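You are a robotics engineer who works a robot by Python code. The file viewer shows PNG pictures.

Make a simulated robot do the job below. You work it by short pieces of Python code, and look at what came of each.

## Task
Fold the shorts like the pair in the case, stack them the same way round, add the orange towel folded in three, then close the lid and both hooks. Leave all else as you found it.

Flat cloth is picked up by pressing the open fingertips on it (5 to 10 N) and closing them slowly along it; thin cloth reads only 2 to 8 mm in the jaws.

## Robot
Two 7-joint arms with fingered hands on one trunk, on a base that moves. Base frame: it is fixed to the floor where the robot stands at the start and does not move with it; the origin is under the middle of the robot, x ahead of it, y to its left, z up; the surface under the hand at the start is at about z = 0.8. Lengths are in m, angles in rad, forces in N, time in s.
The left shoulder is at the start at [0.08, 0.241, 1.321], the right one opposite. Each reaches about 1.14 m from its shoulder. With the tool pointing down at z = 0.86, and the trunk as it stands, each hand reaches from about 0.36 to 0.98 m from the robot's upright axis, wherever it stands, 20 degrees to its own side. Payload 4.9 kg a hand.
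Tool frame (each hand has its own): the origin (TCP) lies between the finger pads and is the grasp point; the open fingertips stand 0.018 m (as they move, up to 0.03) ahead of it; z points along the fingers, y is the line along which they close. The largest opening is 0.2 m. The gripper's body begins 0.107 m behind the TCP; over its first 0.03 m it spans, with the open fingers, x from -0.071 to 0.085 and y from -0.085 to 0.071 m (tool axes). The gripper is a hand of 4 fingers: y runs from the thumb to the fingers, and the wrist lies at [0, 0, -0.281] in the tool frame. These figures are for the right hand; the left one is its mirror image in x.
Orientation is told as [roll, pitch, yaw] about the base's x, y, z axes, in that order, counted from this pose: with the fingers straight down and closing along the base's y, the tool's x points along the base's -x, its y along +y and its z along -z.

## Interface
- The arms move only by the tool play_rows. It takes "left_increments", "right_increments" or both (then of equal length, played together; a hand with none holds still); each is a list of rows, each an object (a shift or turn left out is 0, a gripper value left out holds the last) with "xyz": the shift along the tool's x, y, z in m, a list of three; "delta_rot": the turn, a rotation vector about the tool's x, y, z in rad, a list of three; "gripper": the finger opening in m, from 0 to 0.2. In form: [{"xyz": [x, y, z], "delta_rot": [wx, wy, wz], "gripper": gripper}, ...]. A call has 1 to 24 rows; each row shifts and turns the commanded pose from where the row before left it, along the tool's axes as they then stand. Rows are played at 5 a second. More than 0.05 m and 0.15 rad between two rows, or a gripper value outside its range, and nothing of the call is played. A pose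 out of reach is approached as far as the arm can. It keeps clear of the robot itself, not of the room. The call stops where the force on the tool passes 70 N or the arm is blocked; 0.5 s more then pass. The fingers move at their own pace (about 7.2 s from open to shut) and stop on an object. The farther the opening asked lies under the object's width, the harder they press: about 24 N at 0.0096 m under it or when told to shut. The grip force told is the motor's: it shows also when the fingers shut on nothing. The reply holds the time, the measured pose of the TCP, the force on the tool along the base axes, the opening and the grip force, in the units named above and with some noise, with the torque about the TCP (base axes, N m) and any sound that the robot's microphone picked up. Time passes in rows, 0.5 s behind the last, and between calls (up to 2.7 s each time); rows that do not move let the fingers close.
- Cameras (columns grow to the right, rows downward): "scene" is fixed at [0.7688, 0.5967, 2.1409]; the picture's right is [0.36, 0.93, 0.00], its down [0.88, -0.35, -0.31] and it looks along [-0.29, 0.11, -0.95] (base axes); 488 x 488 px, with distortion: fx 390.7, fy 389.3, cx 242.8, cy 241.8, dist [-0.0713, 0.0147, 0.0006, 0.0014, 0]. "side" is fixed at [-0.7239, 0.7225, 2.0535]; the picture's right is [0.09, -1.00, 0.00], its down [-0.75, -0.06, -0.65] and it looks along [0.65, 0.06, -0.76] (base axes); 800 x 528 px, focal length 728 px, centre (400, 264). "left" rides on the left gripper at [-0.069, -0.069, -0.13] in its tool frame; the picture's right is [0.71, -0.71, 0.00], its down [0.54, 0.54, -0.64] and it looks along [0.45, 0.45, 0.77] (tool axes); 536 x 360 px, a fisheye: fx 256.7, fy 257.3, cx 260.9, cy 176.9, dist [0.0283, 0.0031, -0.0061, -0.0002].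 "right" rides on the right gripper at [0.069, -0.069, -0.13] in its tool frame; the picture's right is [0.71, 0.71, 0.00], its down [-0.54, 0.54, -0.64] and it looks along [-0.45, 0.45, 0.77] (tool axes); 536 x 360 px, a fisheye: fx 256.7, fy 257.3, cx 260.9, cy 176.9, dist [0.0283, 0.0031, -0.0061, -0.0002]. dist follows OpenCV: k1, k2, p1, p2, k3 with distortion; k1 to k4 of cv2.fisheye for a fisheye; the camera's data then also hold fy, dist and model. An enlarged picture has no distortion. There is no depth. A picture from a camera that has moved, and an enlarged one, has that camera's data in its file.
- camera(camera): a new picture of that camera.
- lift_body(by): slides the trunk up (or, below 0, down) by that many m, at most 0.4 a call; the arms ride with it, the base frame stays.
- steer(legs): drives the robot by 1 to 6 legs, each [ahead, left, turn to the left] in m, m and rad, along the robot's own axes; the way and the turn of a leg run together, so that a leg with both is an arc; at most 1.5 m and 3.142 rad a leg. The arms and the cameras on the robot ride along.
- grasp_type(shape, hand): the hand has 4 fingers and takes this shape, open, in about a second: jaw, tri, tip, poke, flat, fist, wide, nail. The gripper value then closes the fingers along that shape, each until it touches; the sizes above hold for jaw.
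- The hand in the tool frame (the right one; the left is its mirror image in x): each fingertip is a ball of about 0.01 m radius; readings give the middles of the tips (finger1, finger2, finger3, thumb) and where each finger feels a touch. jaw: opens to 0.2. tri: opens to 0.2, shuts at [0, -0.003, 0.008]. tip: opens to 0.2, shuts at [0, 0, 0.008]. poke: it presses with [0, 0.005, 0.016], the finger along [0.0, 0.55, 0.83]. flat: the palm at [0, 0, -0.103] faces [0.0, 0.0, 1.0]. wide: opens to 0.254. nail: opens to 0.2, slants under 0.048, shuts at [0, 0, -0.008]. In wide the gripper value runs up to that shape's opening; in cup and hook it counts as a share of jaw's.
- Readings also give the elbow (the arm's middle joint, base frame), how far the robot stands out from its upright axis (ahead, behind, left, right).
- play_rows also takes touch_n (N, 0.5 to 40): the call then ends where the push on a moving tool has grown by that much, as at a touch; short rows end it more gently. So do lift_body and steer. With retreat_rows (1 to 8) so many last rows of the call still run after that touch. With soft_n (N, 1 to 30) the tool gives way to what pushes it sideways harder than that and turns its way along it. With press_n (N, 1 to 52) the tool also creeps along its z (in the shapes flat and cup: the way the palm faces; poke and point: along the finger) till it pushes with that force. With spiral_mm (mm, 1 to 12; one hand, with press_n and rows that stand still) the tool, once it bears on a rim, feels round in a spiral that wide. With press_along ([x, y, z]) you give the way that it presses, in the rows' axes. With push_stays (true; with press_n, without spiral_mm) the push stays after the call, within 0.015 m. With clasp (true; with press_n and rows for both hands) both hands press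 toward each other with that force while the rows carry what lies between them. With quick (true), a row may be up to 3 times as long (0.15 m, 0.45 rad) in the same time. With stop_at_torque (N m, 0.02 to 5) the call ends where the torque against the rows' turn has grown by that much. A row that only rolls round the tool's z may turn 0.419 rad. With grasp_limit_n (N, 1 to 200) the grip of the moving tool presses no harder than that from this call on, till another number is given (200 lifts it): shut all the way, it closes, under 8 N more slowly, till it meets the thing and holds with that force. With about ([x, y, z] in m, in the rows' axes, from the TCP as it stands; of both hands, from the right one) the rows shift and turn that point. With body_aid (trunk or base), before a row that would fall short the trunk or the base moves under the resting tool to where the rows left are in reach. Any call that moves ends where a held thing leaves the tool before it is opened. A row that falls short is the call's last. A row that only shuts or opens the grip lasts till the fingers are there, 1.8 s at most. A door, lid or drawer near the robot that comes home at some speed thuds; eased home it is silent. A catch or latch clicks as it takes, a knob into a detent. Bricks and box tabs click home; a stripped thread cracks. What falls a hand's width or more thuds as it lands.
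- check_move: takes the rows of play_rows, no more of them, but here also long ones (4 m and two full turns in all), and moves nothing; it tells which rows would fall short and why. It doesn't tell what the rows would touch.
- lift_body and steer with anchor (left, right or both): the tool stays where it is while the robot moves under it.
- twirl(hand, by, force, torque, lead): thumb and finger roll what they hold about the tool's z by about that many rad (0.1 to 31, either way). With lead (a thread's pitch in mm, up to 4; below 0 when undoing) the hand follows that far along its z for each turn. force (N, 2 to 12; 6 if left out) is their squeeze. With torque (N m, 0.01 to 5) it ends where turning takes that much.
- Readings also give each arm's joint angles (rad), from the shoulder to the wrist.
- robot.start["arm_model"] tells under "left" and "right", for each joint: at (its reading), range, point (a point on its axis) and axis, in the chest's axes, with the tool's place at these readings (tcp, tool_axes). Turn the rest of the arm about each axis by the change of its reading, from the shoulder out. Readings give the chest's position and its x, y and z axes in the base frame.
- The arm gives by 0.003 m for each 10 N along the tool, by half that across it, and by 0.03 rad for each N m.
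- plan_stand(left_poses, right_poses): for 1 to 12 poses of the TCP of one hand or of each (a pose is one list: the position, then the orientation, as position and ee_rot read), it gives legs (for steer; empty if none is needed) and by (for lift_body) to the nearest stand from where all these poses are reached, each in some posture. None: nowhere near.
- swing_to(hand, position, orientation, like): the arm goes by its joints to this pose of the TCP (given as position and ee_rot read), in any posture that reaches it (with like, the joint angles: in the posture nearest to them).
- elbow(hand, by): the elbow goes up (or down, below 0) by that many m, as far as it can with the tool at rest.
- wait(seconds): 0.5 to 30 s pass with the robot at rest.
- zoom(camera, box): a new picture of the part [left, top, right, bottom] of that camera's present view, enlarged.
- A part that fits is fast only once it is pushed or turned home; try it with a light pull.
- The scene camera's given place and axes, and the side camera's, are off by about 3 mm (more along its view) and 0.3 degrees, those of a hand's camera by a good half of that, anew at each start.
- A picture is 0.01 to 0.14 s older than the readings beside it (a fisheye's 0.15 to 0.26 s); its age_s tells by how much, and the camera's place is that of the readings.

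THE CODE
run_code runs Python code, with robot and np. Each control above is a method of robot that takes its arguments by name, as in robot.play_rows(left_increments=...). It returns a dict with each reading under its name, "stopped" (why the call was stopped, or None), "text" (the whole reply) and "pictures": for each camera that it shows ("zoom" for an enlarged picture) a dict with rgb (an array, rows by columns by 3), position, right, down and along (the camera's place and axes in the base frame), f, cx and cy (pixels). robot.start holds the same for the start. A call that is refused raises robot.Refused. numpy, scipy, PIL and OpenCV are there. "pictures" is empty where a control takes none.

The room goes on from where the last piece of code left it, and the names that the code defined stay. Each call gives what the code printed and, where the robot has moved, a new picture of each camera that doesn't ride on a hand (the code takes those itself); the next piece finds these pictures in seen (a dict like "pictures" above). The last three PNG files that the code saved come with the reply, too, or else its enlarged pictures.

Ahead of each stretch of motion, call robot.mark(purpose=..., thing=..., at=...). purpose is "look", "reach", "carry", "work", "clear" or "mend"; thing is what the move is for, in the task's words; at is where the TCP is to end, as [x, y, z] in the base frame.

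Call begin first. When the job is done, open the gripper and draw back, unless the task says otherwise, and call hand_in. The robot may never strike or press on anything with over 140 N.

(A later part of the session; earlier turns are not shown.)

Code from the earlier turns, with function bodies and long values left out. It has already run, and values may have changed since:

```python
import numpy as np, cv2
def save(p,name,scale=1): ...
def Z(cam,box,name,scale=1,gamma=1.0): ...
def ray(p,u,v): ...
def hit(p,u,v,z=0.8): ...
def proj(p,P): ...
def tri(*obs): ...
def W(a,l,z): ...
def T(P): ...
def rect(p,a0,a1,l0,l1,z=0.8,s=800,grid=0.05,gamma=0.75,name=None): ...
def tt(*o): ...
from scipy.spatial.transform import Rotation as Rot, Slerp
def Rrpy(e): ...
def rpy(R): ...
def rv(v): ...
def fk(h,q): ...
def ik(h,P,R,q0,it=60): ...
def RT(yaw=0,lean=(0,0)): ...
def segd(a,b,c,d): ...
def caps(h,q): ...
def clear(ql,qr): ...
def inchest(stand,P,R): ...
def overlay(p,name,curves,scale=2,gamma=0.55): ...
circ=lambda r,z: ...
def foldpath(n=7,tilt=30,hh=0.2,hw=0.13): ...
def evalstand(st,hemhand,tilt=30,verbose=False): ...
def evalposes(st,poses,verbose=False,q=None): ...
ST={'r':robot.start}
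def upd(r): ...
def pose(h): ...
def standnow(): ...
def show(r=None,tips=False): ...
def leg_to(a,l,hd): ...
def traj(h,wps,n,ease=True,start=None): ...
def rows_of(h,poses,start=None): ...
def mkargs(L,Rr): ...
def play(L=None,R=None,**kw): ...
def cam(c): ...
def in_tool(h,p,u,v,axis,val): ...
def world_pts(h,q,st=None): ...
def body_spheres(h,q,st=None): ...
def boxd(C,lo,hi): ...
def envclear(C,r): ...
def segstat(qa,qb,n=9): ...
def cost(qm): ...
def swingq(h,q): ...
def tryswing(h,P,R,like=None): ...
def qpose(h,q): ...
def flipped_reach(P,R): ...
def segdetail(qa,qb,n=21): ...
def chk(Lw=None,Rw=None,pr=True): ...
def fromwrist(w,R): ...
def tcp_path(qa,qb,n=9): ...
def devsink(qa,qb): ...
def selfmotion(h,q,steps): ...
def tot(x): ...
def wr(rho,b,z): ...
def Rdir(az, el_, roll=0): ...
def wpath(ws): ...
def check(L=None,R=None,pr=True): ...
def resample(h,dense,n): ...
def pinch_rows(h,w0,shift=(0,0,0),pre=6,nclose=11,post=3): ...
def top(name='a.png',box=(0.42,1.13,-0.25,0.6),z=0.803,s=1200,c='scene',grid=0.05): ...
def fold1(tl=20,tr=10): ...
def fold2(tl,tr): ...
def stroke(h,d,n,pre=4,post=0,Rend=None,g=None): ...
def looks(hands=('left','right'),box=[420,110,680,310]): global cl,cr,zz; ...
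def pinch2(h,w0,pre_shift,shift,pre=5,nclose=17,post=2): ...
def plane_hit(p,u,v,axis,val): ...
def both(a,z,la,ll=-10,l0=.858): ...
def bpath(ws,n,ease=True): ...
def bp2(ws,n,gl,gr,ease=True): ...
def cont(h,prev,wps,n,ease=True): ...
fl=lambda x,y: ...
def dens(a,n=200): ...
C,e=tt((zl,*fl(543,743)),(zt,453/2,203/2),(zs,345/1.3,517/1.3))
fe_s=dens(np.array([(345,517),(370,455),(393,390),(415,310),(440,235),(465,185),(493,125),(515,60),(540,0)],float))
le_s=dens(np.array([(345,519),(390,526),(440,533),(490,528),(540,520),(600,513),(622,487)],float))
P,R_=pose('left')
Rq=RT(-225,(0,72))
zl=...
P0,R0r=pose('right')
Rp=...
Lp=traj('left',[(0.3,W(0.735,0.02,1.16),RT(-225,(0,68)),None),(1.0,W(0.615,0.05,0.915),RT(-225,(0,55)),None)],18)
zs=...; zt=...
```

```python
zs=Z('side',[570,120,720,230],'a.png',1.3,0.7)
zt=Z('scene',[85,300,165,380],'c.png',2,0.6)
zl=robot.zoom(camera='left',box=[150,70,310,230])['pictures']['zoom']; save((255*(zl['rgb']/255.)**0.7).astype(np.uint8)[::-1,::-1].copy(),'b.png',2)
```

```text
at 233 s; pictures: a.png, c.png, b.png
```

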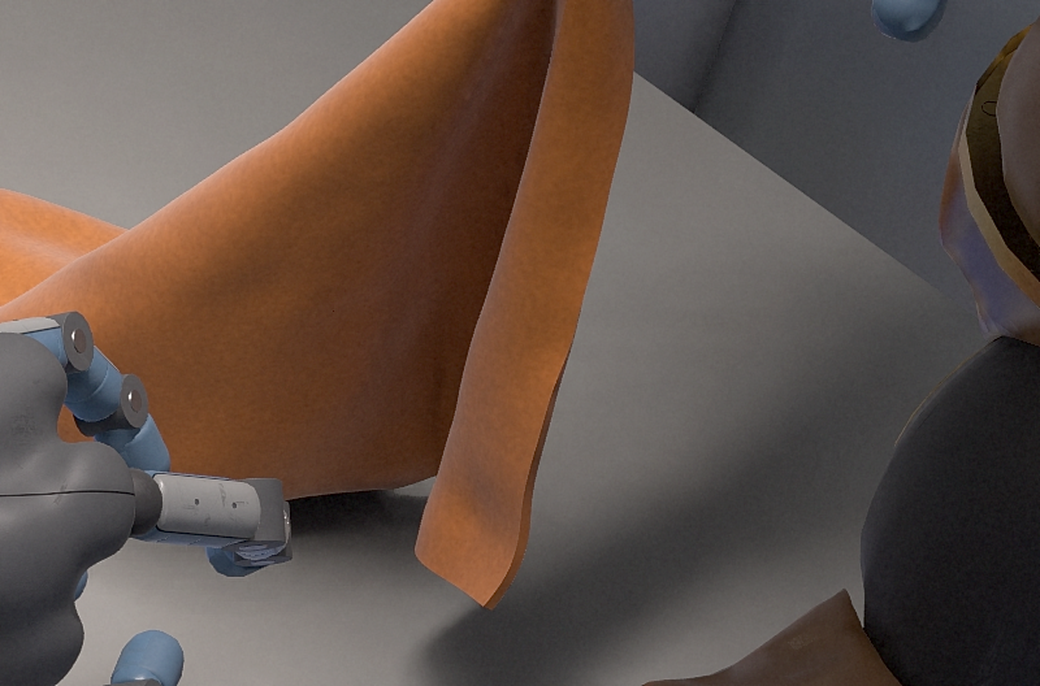

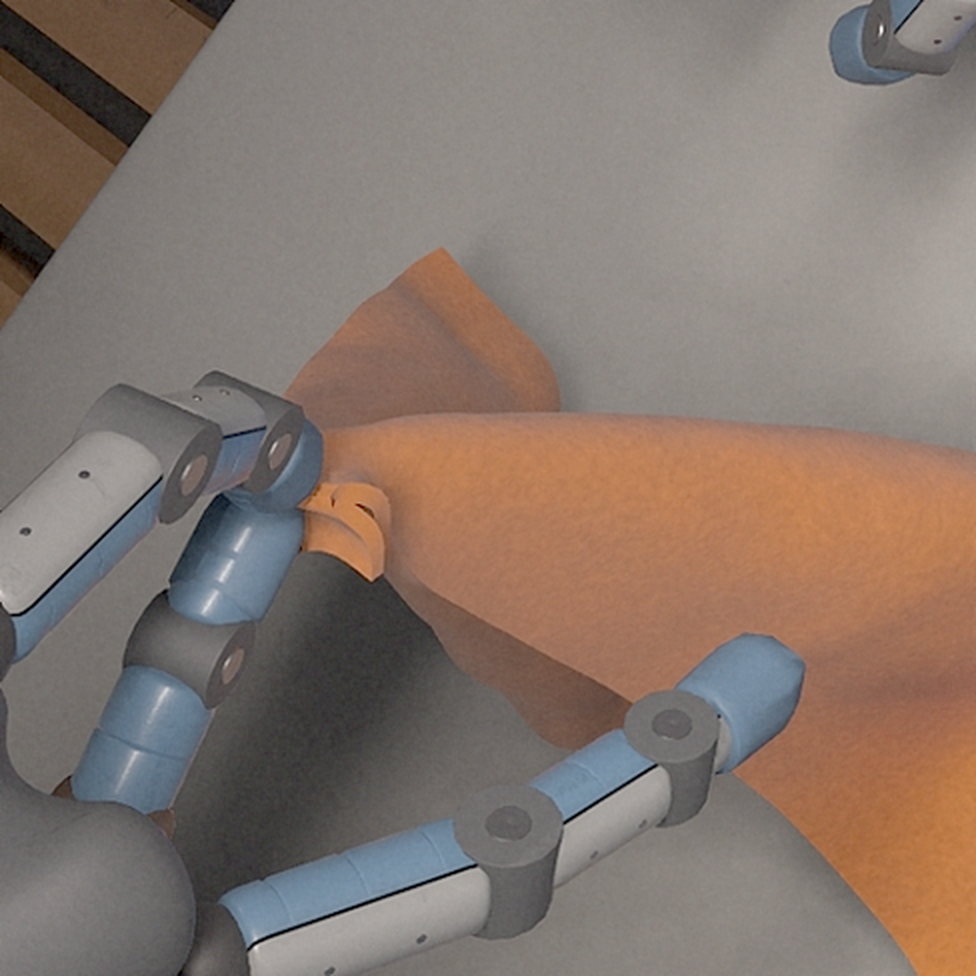

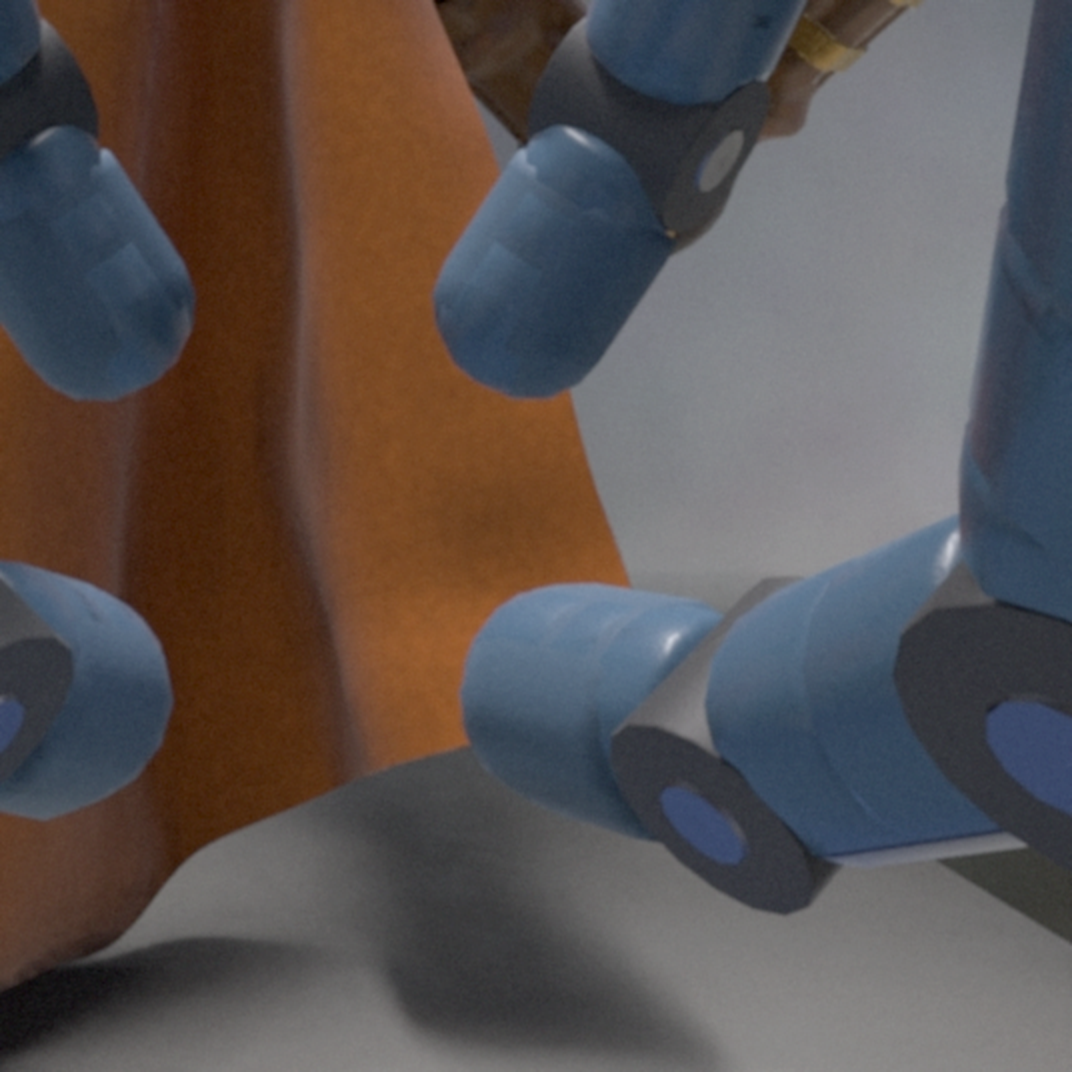

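```python
C,e=tt((zt,443/2,249/2),(zs,487/1.3,608/1.3)); print(C,e)
fe_s=dens(np.array([(487,608),(510,565),(523,535),(528,480),(540,430),(558,385),(580,310),(605,205),(630,100)],float))
for p in [(420,264),(392,285),(365,301),(330,341),(295,383)]:
    c=[tt((zt,p[0]/2,p[1]/2),(zs,q[0]/1.3,q[1]/1.3)) for q in fe_s]; k=int(np.argmin([np.sum(x[1]) for x in c])); print('free',p,fe_s[k].round(),c[k])
le_s=dens(np.array([(487,608),(450,585),(418,560),(415,548)],float))
for p in [(465,277),(495,308),(530,340),(550,368),(559,400)]:
    c=[tt((zt,p[0]/2,p[1]/2),(zs,q[0]/1.3,q[1]/1.3)) for q in le_s]; k=int(np.argmin([np.sum(x[1]) for x in c])); print('low',p,le_s[k].round(),c[k])
for p in [(590,450),(630,585)]:
    c=[tt((zl,*fl(*p)),(zs,q[0]/1.3,q[1]/1.3)) for q in fe_s]; k=int(np.argmin([np.sum(x[1]) for x in c])); print('freeL',p,fe_s[k].round(),c[k])
for p in [(465,746),(400,765),(350,782),(280,812),(205,845)]:
    c=[tt((zl,*fl(*p)),(zs,q[0]/1.3,q[1]/1.3)) for q in le_s]; k=int(np.argmin([np.sum(x[1]) for x in c])); print('lowL',p,le_s[k].round(),c[k])
```

```text
[ 0.5553 -0.077   0.8681] [0.0015 0.0015]
free (420, 264) [496. 592.] (array([ 0.5555, -0.082 ,  0.8739]), array([0.0001, 0.0001]))
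free (392, 285) [517. 549.] (array([ 0.5577, -0.0892,  0.8902]), array([0.0001, 0.0001]))
free (365, 301) [535. 452.] (array([ 0.5668, -0.0935,  0.9287]), array([0., 0.]))
free (330, 341) [560. 379.] (array([ 0.5736, -0.104 ,  0.9535]), array([0.0001, 0.0001]))
free (295, 383) [584. 292.] (array([ 0.5823, -0.1141,  0.9833]), array([0., 0.]))
low (465, 277) [466. 595.] (array([ 0.5653, -0.0791,  0.8655]), array([0., 0.]))
low (495, 308) [447. 583.] (array([ 0.576 , -0.0819,  0.8612]), array([0., 0.]))
low (530, 340) [425. 566.] (array([ 0.5885, -0.0841,  0.8583]), array([0., 0.]))
low (550, 368) [415. 548.] (array([ 0.5974, -0.0875,  0.8581]), array([0.0001, 0.0001]))
low (559, 400) [415. 549.] (array([ 0.6021, -0.0941,  0.8504]), array([0.0005, 0.0005]))
freeL (590, 450) [527. 491.] (array([ 0.562 , -0.0895,  0.9154]), array([0., 0.]))
freeL (630, 585) [513. 558.] (array([ 0.5555, -0.0849,  0.8896]), array([0.0002, 0.0002]))
lowL (465, 746) [425. 566.] (array([ 0.5876, -0.0824,  0.8602]), array([0., 0.]))
lowL (400, 765) [415. 548.] (array([ 0.5993, -0.0904,  0.8553]), array([0., 0.]))
lowL (350, 782) [415. 548.] (array([ 0.6065, -0.0982,  0.8489]), array([0.0029, 0.0029]))
lowL (280, 812) [415. 548.] (array([ 0.6173, -0.1102,  0.8383]), array([0.0068, 0.0068]))
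lowL (205, 845) [415. 548.] (array([ 0.6299, -0.1236,  0.8264]), array([0.0112, 0.0112]))
at 233 s; pictures: none, as the robot has not moved
```

```python
def RL(az,lean): return RT(-135-(180-az),(lean*np.cos(np.radians(az)),lean*np.sin(np.radians(az))))
for az,ln in [(138,55),(132,60),(125,60),(120,62)]:
    Rq=RL(az,ln)
    Lp=traj('left',[(0.45,W(0.545,-0.025,0.902),RL(az-12,ln),0.06),(0.68,W(0.535,-0.072,0.894),Rq,0.06),(1.0,W(0.578,-0.087,0.891),Rq,0.06)],14)
    print(az,ln,end=' '); ok=check(Lp,None)
    if ok: break
```

```text
138 55 check: left hand would fall short: row 7, 8 (row 7: joint 4 at its end (1 is at the shoulder); short by 0.01 m and 0.052 rad; another posture of the arm reaches the last pose; with body_aid the robot looks for a place from which the rows are in reach)
132 60 check: every row is in reach
at 233 s; pictures: scene, side
```

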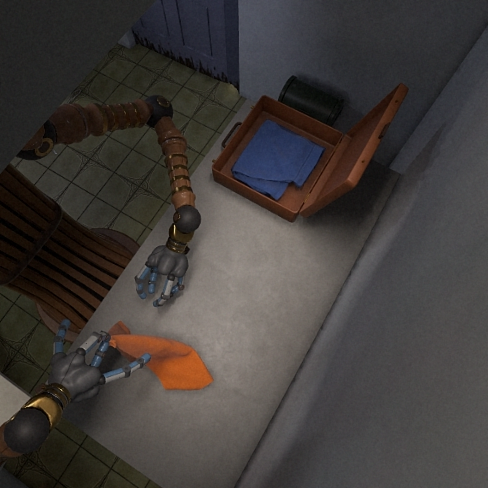

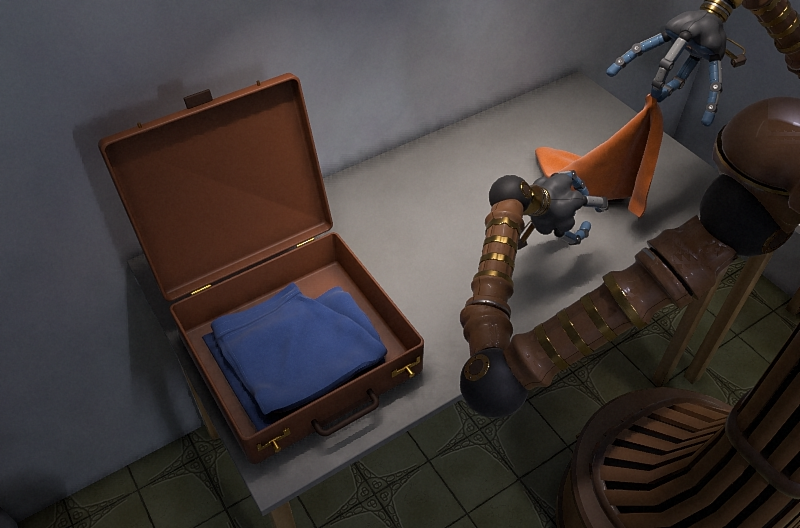

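```python
Lp=traj('left',[(0.45,W(0.545,-0.025,0.902),RL(120,60),0.06),(0.68,W(0.535,-0.072,0.894),RL(132,60),0.06),(1.0,W(0.578,-0.088,0.891),RL(137,58),0.06)],14)
if check(Lp,None):
    robot.mark(purpose='reach',thing='orange towel',at=list(map(float,W(0.578,-0.088,0.891))))
    play(Lp,None); show()
    zl=robot.zoom(camera='left',box=[185,40,365,250])['pictures']['zoom']; save((255*(zl['rgb']/255.)**0.7).astype(np.uint8)[::-1,::-1].copy(),'b.png',2)
    zs=Z('side',[570,140,720,240],'a.png',1.3,0.7)
```

```text
check: every row is in reach
t 238.2 stopped None stand [ 0.128 -0.041 -0.973  1.322]
  left T [ 0.5775 -0.0878  0.8903] zT [ 0.62 -0.58 -0.53] yT [-0.21 -0.77  0.6 ] F [-0.8 -0.2  0.8] w 0.0592 gf 0.1 q [ 1.29  0.82 -2.43  2.48 -0.19 -1.01  0.04] elb [0.33 0.48 0.99]
  right T [ 0.6404 -0.1265  1.1403] zT [-0.13  0.7  -0.7 ] yT [-0.12  0.69  0.71] F [-1.2  0.4 -2.4] w 0.0191 gf 24.2 q [ 0.9   0.93 -1.04  2.19  1.76 -1.68 -0.56] elb [ 0.46 -0.56  1.07]
  | left joints allow a turn about the tool's z of: [4.189, -3.316]
at 238 s; pictures: scene, side, b.png, a.png
```

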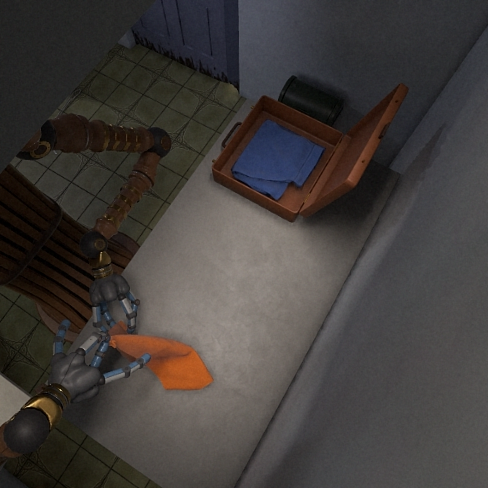

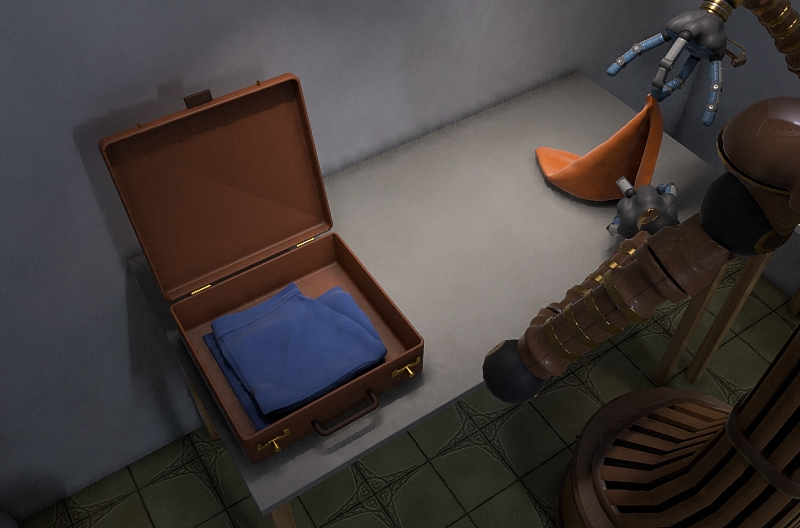

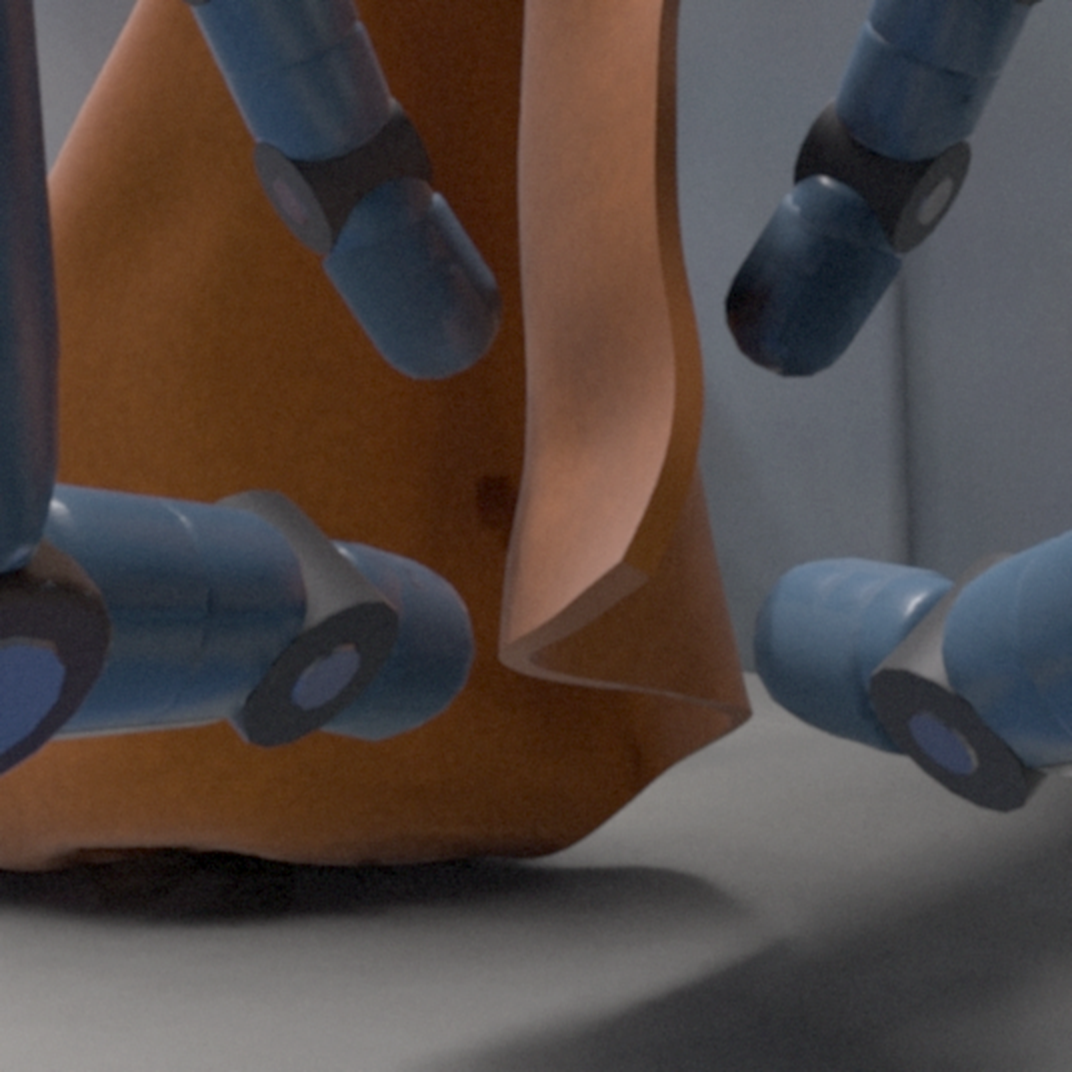

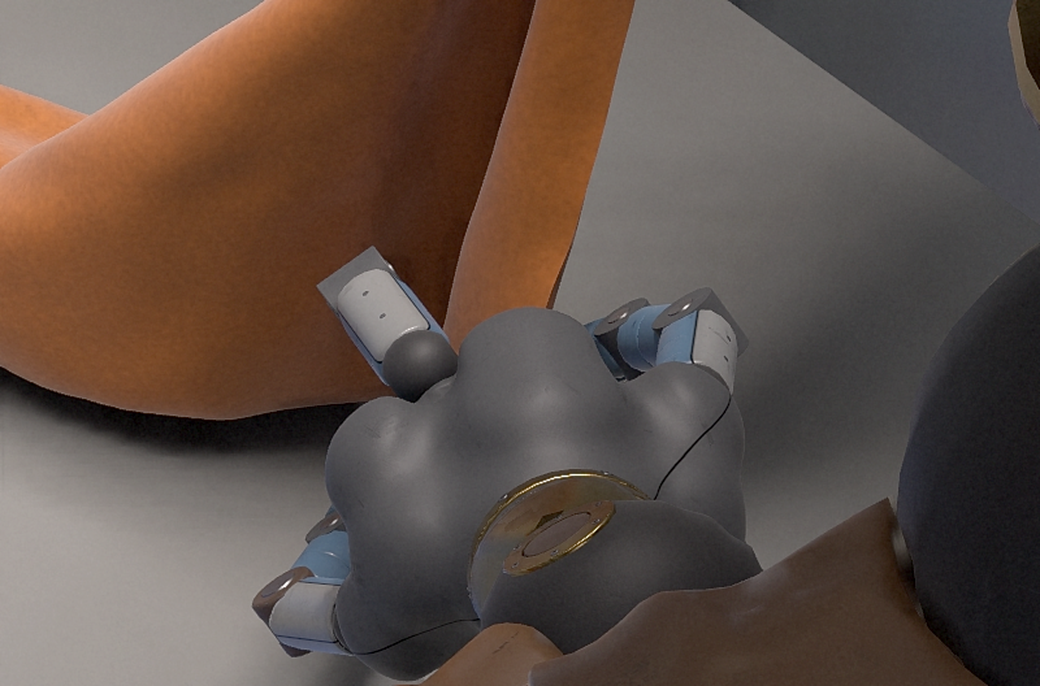

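```python
P,R_=pose('left')
Lp=[(P+W(0.002,-0.002,0)*min(1,k/4),R_,0.0) for k in range(1,5)]+[(P+W(0.002,-0.002,0),R_,0.0)]*9
play(Lp,None); show(tips=True)
zl=robot.zoom(camera='left',box=[185,40,365,250])['pictures']['zoom']; save((255*(zl['rgb']/255.)**0.7).astype(np.uint8)[::-1,::-1].copy(),'b.png',2)
```

```text
t 243.0 stopped None stand [ 0.128 -0.041 -0.973  1.322]
  left T [ 0.5795 -0.0897  0.891 ] zT [ 0.62 -0.58 -0.53] yT [-0.21 -0.77  0.6 ] F [-1.3 -0.7  0.6] w 0.0 gf 23.8 q [ 1.28  0.81 -2.42  2.48 -0.19 -1.01  0.04] elb [0.33 0.48 0.99]
    tips [[-0.0142, 0.0007, 0.0112], [-0.0022, 0.0075, 0.0122], [0.0144, -0.0027, 0.0097], [0.0001, -0.0108, 0.0103]]
  right T [ 0.6403 -0.1265  1.1401] zT [-0.13  0.7  -0.7 ] yT [-0.12  0.69  0.71] F [-1.1  0.4 -2.9] w 0.0191 gf 24.1 q [ 0.9   0.93 -1.04  2.19  1.76 -1.68 -0.56] elb [ 0.46 -0.56  1.07]
    tips [[0.116, 0.0003, 0.0059], [-0.0025, 0.0088, 0.0028], [-0.1148, -0.0001, 0.0058], [0.0, -0.0108, 0.0038]]
  | left_mean force: [-0.75, -1.33, 0.57]
  | right_mean force: [-1.3, -0.41, -3.06]
  | left joints allow a turn about the tool's z of: [4.189, -3.316]
at 243 s; pictures: scene, side, b.png
```

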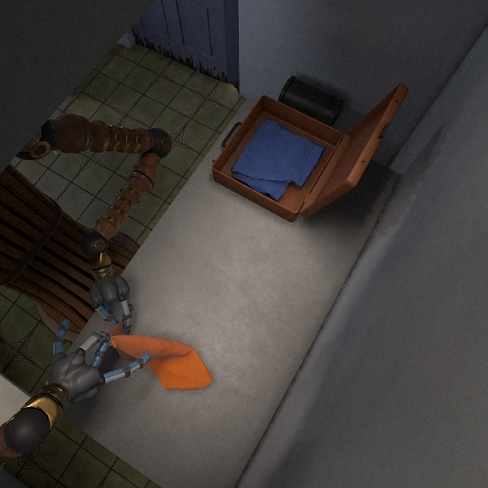

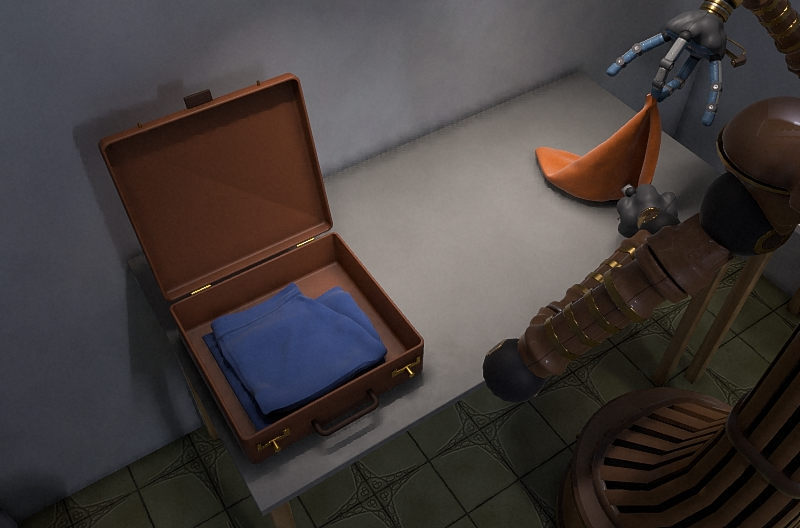

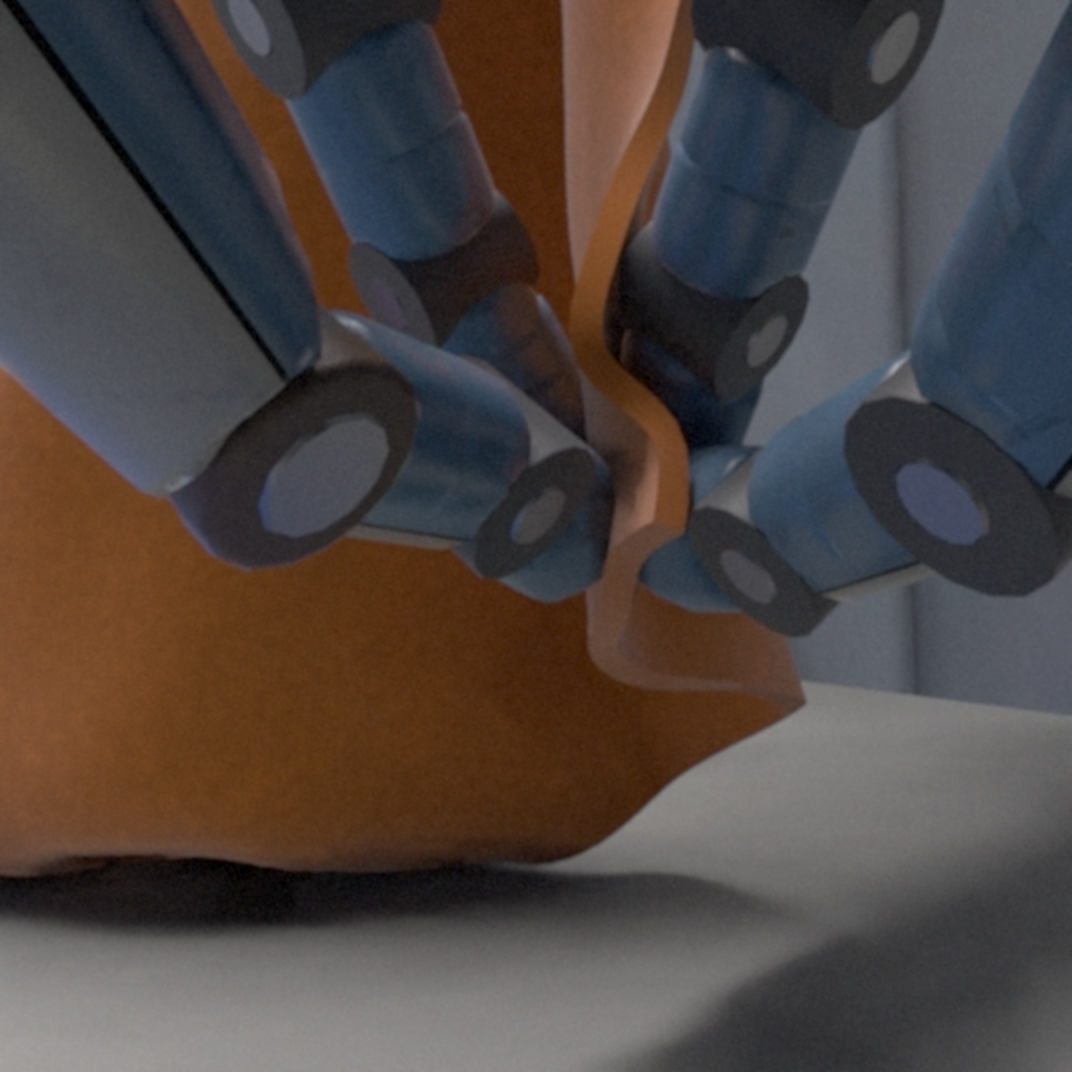

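```python
def tpose(a,z,la,lc=-0.03,d=0.25,ll=0):
    return (W(a,lc+d/2,z),RT(-222,(la,ll))),(W(a,lc-d/2,z),RT(-90,(la,0)))
def tpath(ws,n,ease=True,prev=None,g=(0.0,0.0)):
    Lw=[(w[0],*tpose(*w[1:])[0],g[0]) for w in ws];Rw=[(w[0],*tpose(*w[1:])[1],g[1]) for w in ws]
    if prev: return cont('left',prev[0],Lw,n,ease),cont('right',prev[1],Rw,n,ease)
    return traj('left',Lw,n,ease),traj('right',Rw,n,ease)
PL,RLc=pose('left');PR,RRc=pose('right')
(PLf,RLf),(PRf,RRf)=tpose(0.90,1.37,-42)
d0=T(PL-PR);d1=T(PLf-PRf);m0=T((PL+PR)/2);m1=T((PLf+PRf)/2)
sl=Slerp([0,1],Rot.from_matrix([RLc,RLf]));sr=Slerp([0,1],Rot.from_matrix([RRc,RRf]))
Lw=[];Rw=[]
for s in (0.25,0.5,0.75,1.0):
    q=min(1,s*1.1)
    d=(1-q)*d0/np.linalg.norm(d0)+q*d1/np.linalg.norm(d1); d=d/np.linalg.norm(d)*(0.25 if s==1 else 0.243)
    m=m0+(m1-m0)*np.array([s**0.8,s,s])
    Lw.append((s,W(*(m+d/2)),sl(s).as_matrix(),0.0));Rw.append((s,W(*(m-d/2)),sr(s).as_matrix(),0.0))
Lp=traj('left',Lw,24);Rp=traj('right',Rw,24)
print(check(Lp,Rp), np.round([np.linalg.norm(a[0]-b[0]) for a,b in zip(Lp,Rp)],3))
L2,R2=tpath([(0.15,0.99,1.29,-42),(0.6,0.74,1.02,-28),(1.0,0.53,0.84,-10)],24,prev=(Lp,Rp))
print(check(Lp+L2,Rp+R2))
```

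```text
check: every row is in reach
True [0.258 0.257 0.255 0.252 0.25  0.247 0.244 0.242 0.241 0.242 0.243 0.243
 0.241 0.239 0.239 0.241 0.244 0.247 0.249 0.25  0.25  0.25  0.25  0.25 ]
check: every row is in reach
True
at 243 s; pictures: scene, side
```

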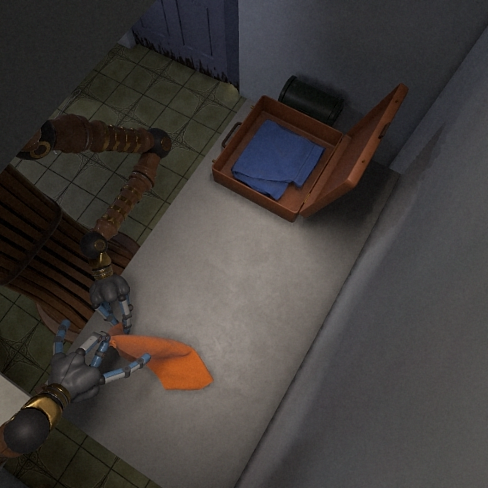

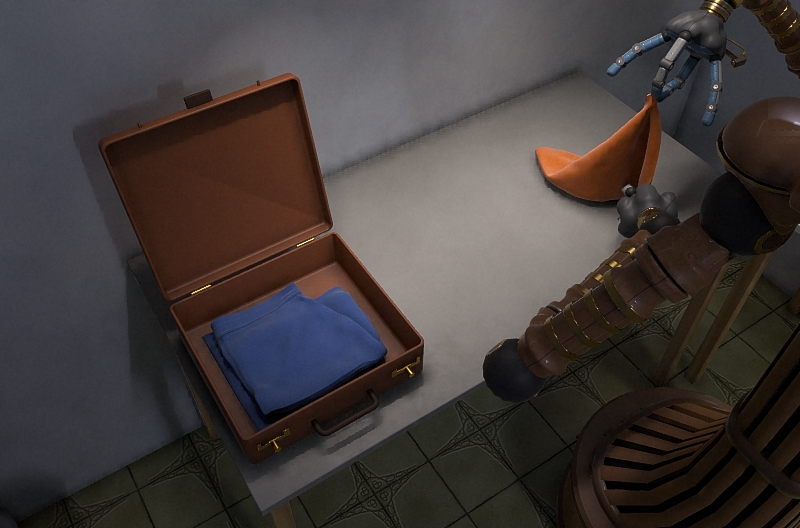

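```python
def segd(p,a,b):
    t=np.clip(np.dot(p-a,b-a)/np.dot(b-a,b-a),0,1); return np.linalg.norm(p-a-t*(b-a))
dm=[min(segd(r[0]+r[1]@np.array(t),l[0],l[0]-0.28*l[1][:,2]) for t in [(0.116,0,0.006),(-0.116,0,0.006),(0.11,0,-0.05),(-0.11,0,-0.05),(0.069,-0.069,-0.13)]) for l,r in zip(Lp,Rp)]
print(np.round(dm,3))
if min(dm)>0.11:
    robot.mark(purpose='work',thing='orange towel',at=list(map(float,W(0.90,0.095,1.37))))
    play(Lp,Rp); show()
    zs=Z('side',[400,0,730,218],'a.png',1.3,0.7)
    zt=Z('scene',[110,240,290,420],'c.png',2,0.6)
```

```text
[0.218 0.215 0.211 0.207 0.202 0.196 0.19  0.183 0.178 0.175 0.171 0.164
 0.156 0.148 0.143 0.14  0.138 0.137 0.136 0.135 0.135 0.134 0.134 0.134]
t 248.9 stopped None stand [ 0.128 -0.041 -0.973  1.322]
  left T [0.9002 0.0954 1.369 ] zT [ 0.67  0.   -0.75] yT [-0.5  -0.75 -0.45] F [-1.2  0.6 -1.3] w 0.0 gf 24.1 q [ 0.79  1.91 -1.22  1.91  1.33 -1.51 -1.1 ] elb [0.54 0.46 1.48]
  right T [ 0.8996 -0.1547  1.37  ] zT [ 0.67 -0.   -0.74] yT [ 0.74 -0.    0.67] F [-1.6 -0.6  0.6] w 0.0187 gf 24.2 q [ 0.6   1.7  -1.07  1.88  1.13 -1.75  1.13] elb [ 0.59 -0.51  1.4 ]
  | left joints allow a turn about the tool's z of: [1.92, -4.363]
  | right joints allow a turn about the tool's z of: [1.92, -4.189]
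at 250 s; pictures: scene, side, a.png, c.png
```

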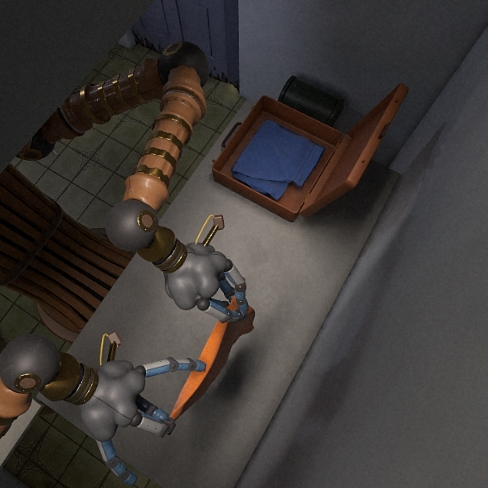

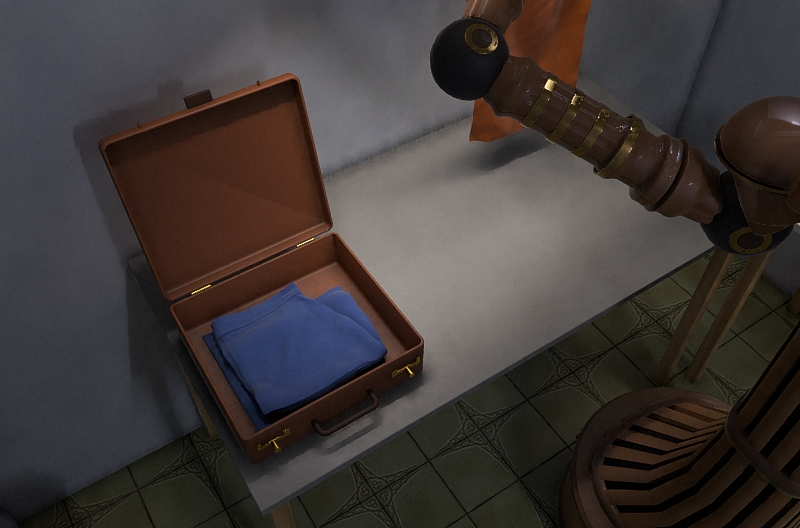

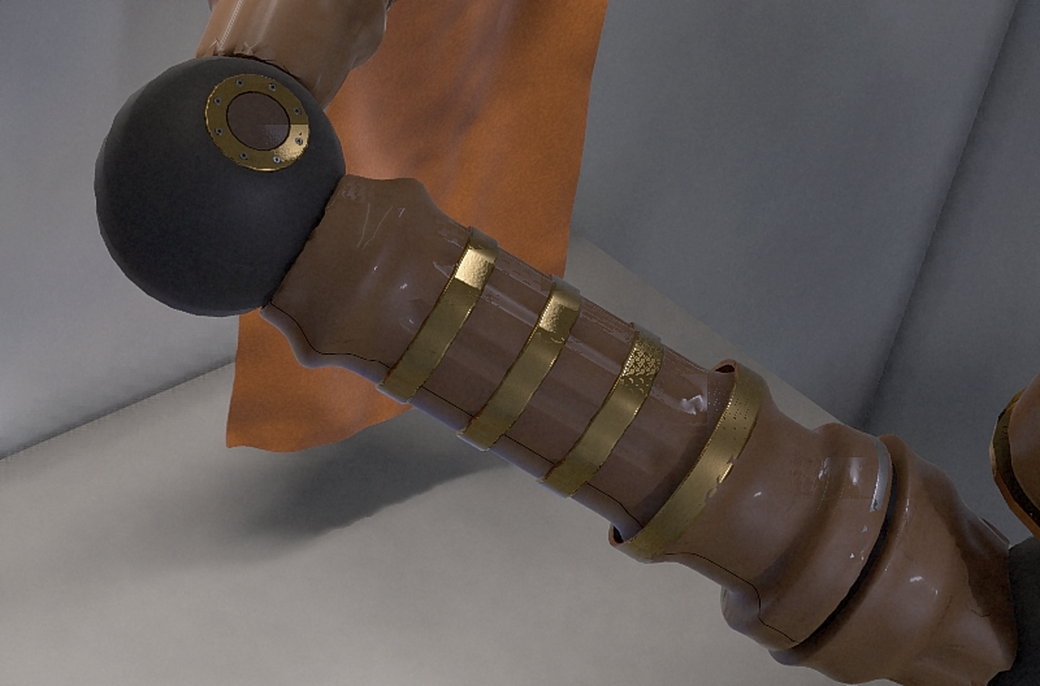

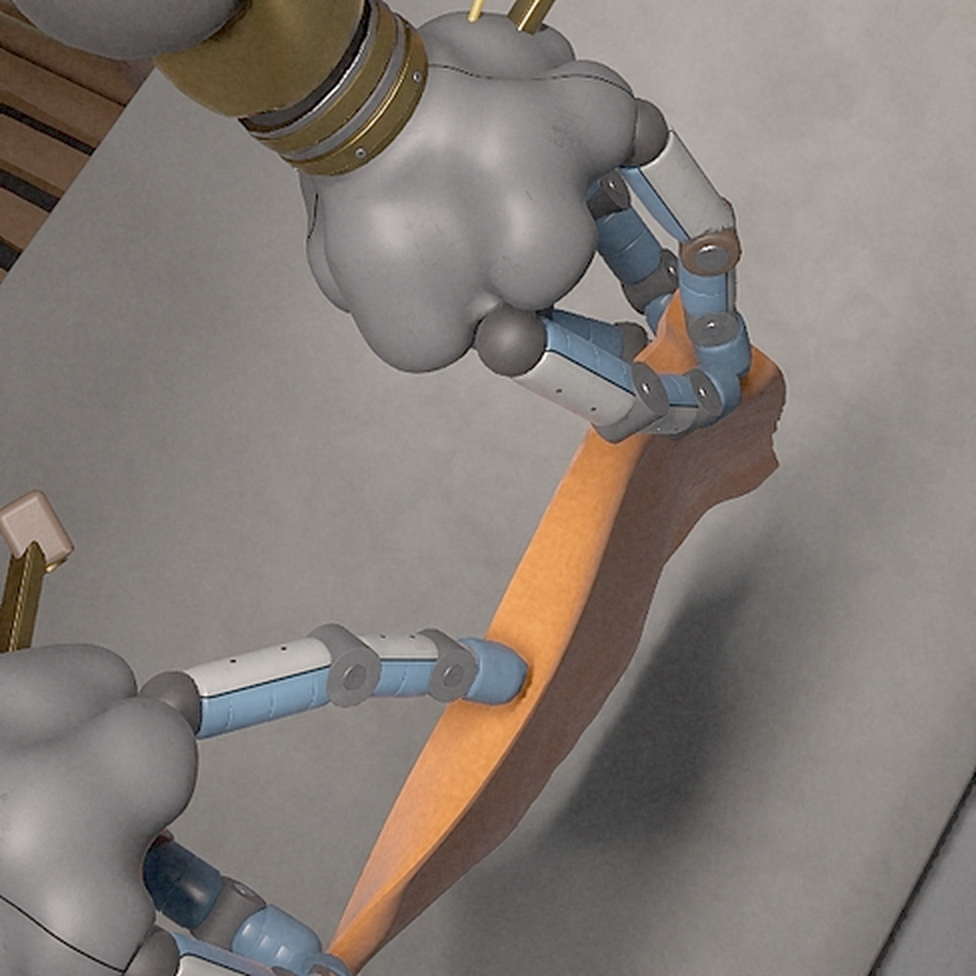

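```python
looks(box=None)
print(tt((zs,226/1.3,446/1.3),(zt,760/2,345/2)), tt((zs,226/1.3,446/1.3),(zt,778/2,465/2)))
for z in (0.86,0.88,0.9,0.92): print(z,T(hit(zs,226/1.3,446/1.3,z)).round(3),T(hit(zs,300/1.3,451/1.3,z)).round(3),T(hit(zs,400/1.3,412/1.3,z)).round(3))
zt2=Z('scene',[140,340,250,450],'c.png',2,0.6)
```

```text
(array([0.8925, 0.1655, 0.9656]), array([0.0074, 0.0074])) (array([0.937 , 0.1217, 0.914 ]), array([0.0025, 0.0025]))
0.86 [0.986 0.078 0.86 ] [0.948 0.031 0.86 ] [ 0.943 -0.068  0.86 ]
0.88 [0.967 0.093 0.88 ] [0.93  0.048 0.88 ] [ 0.925 -0.05   0.88 ]
0.9 [0.948 0.109 0.9  ] [0.912 0.064 0.9  ] [ 0.907 -0.032  0.9  ]
0.92 [0.93  0.125 0.92 ] [0.894 0.081 0.92 ] [ 0.889 -0.013  0.92 ]
at 251 s; pictures: l.png, r.png, c.png
```

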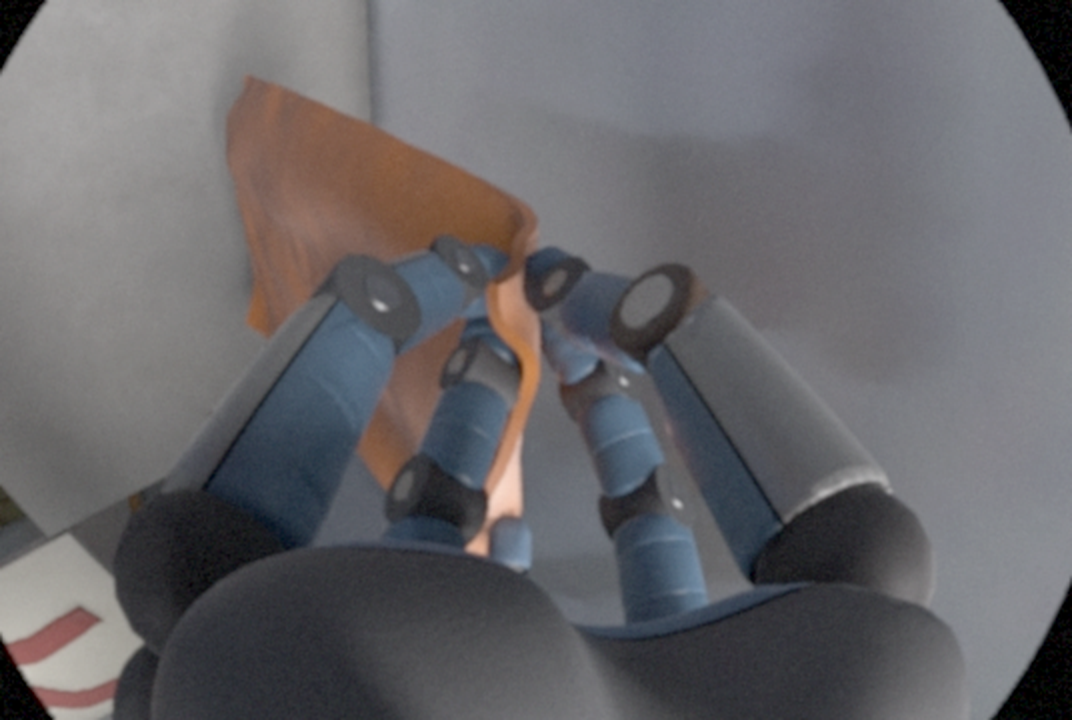

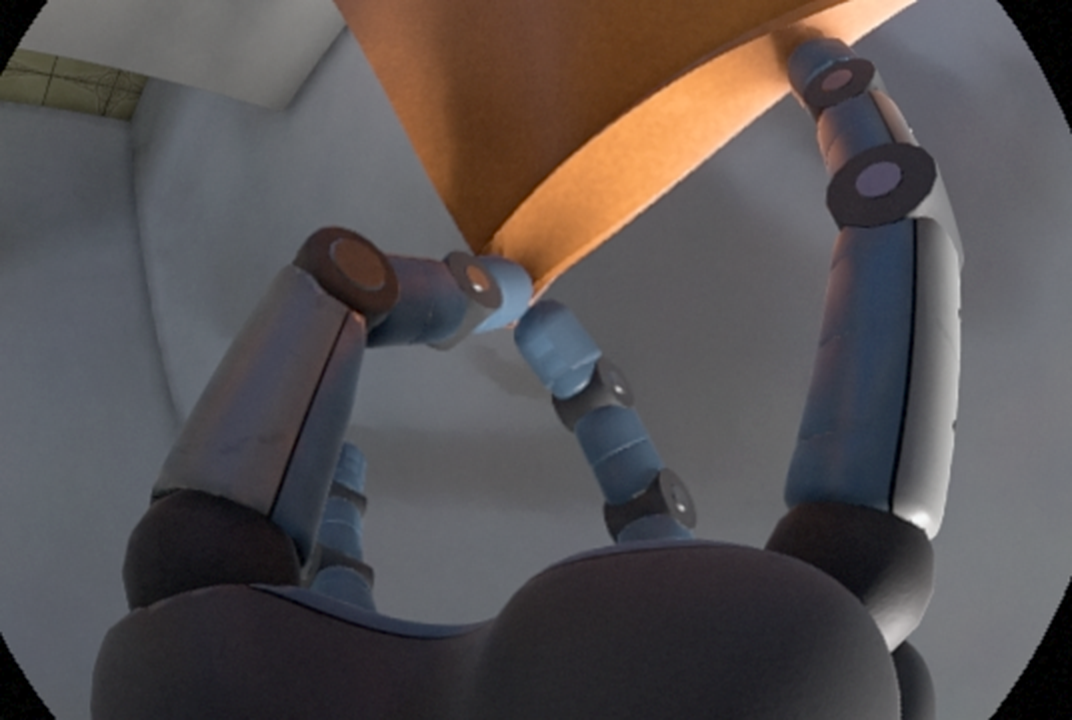

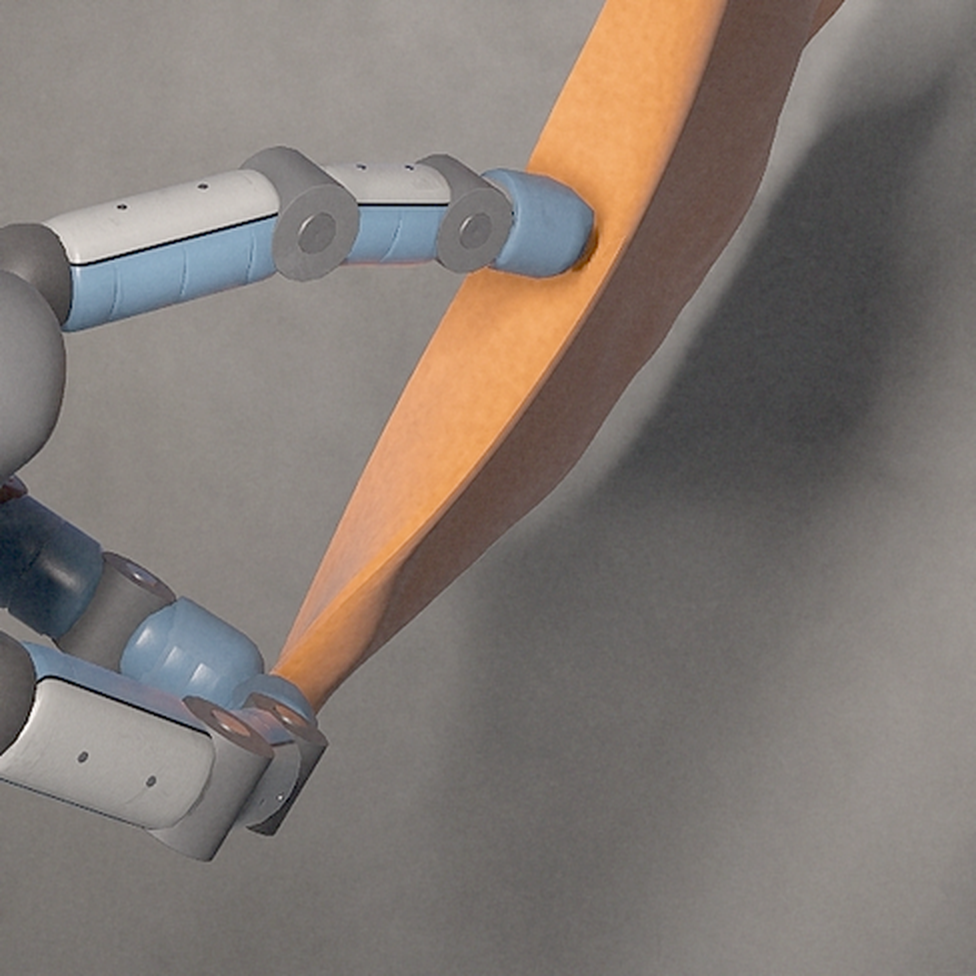

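```python
Lp,Rp=tpath([(0.16,0.985,1.285,-42),(0.26,0.955,1.235,-42),(0.62,0.745,1.04,-32),(1.0,0.525,0.835,-16)],30)
if check(Lp,Rp):
    robot.mark(purpose='work',thing='orange towel',at=list(map(float,W(0.525,0.095,0.835))))
    play(Lp,Rp); show()
    zt=top('a.png',box=(0.42,1.10,-0.30,0.25),z=0.804,s=1400)
    looks(box=None)
```

```text
check: every row is in reach
t 258.9 stopped None stand [ 0.128 -0.041 -0.973  1.322]
  left T [0.5269 0.0967 0.8335] zT [ 0.28  0.   -0.96] yT [-0.65 -0.74 -0.19] F [-0.3 -1.3 -0.5] w 0.0 gf 24.5 q [ 0.89  1.28 -2.24  2.55  0.58 -1.55 -0.48] elb [0.51 0.5  1.17]
  right T [ 0.5242 -0.1564  0.8366] zT [ 0.27 -0.   -0.96] yT [0.96 0.   0.27] F [0.1 0.2 0.3] w 0.0186 gf 24.0 q [ 0.92  1.06 -2.13  2.52  0.56 -1.72  1.64] elb [ 0.46 -0.57  1.08]
  | left joints allow a turn about the tool's z of: [3.142, -4.538]
  | right joints allow a turn about the tool's z of: [2.269, -5.585]
at 259 s; pictures: scene, side, a.png, l.png, r.png
```

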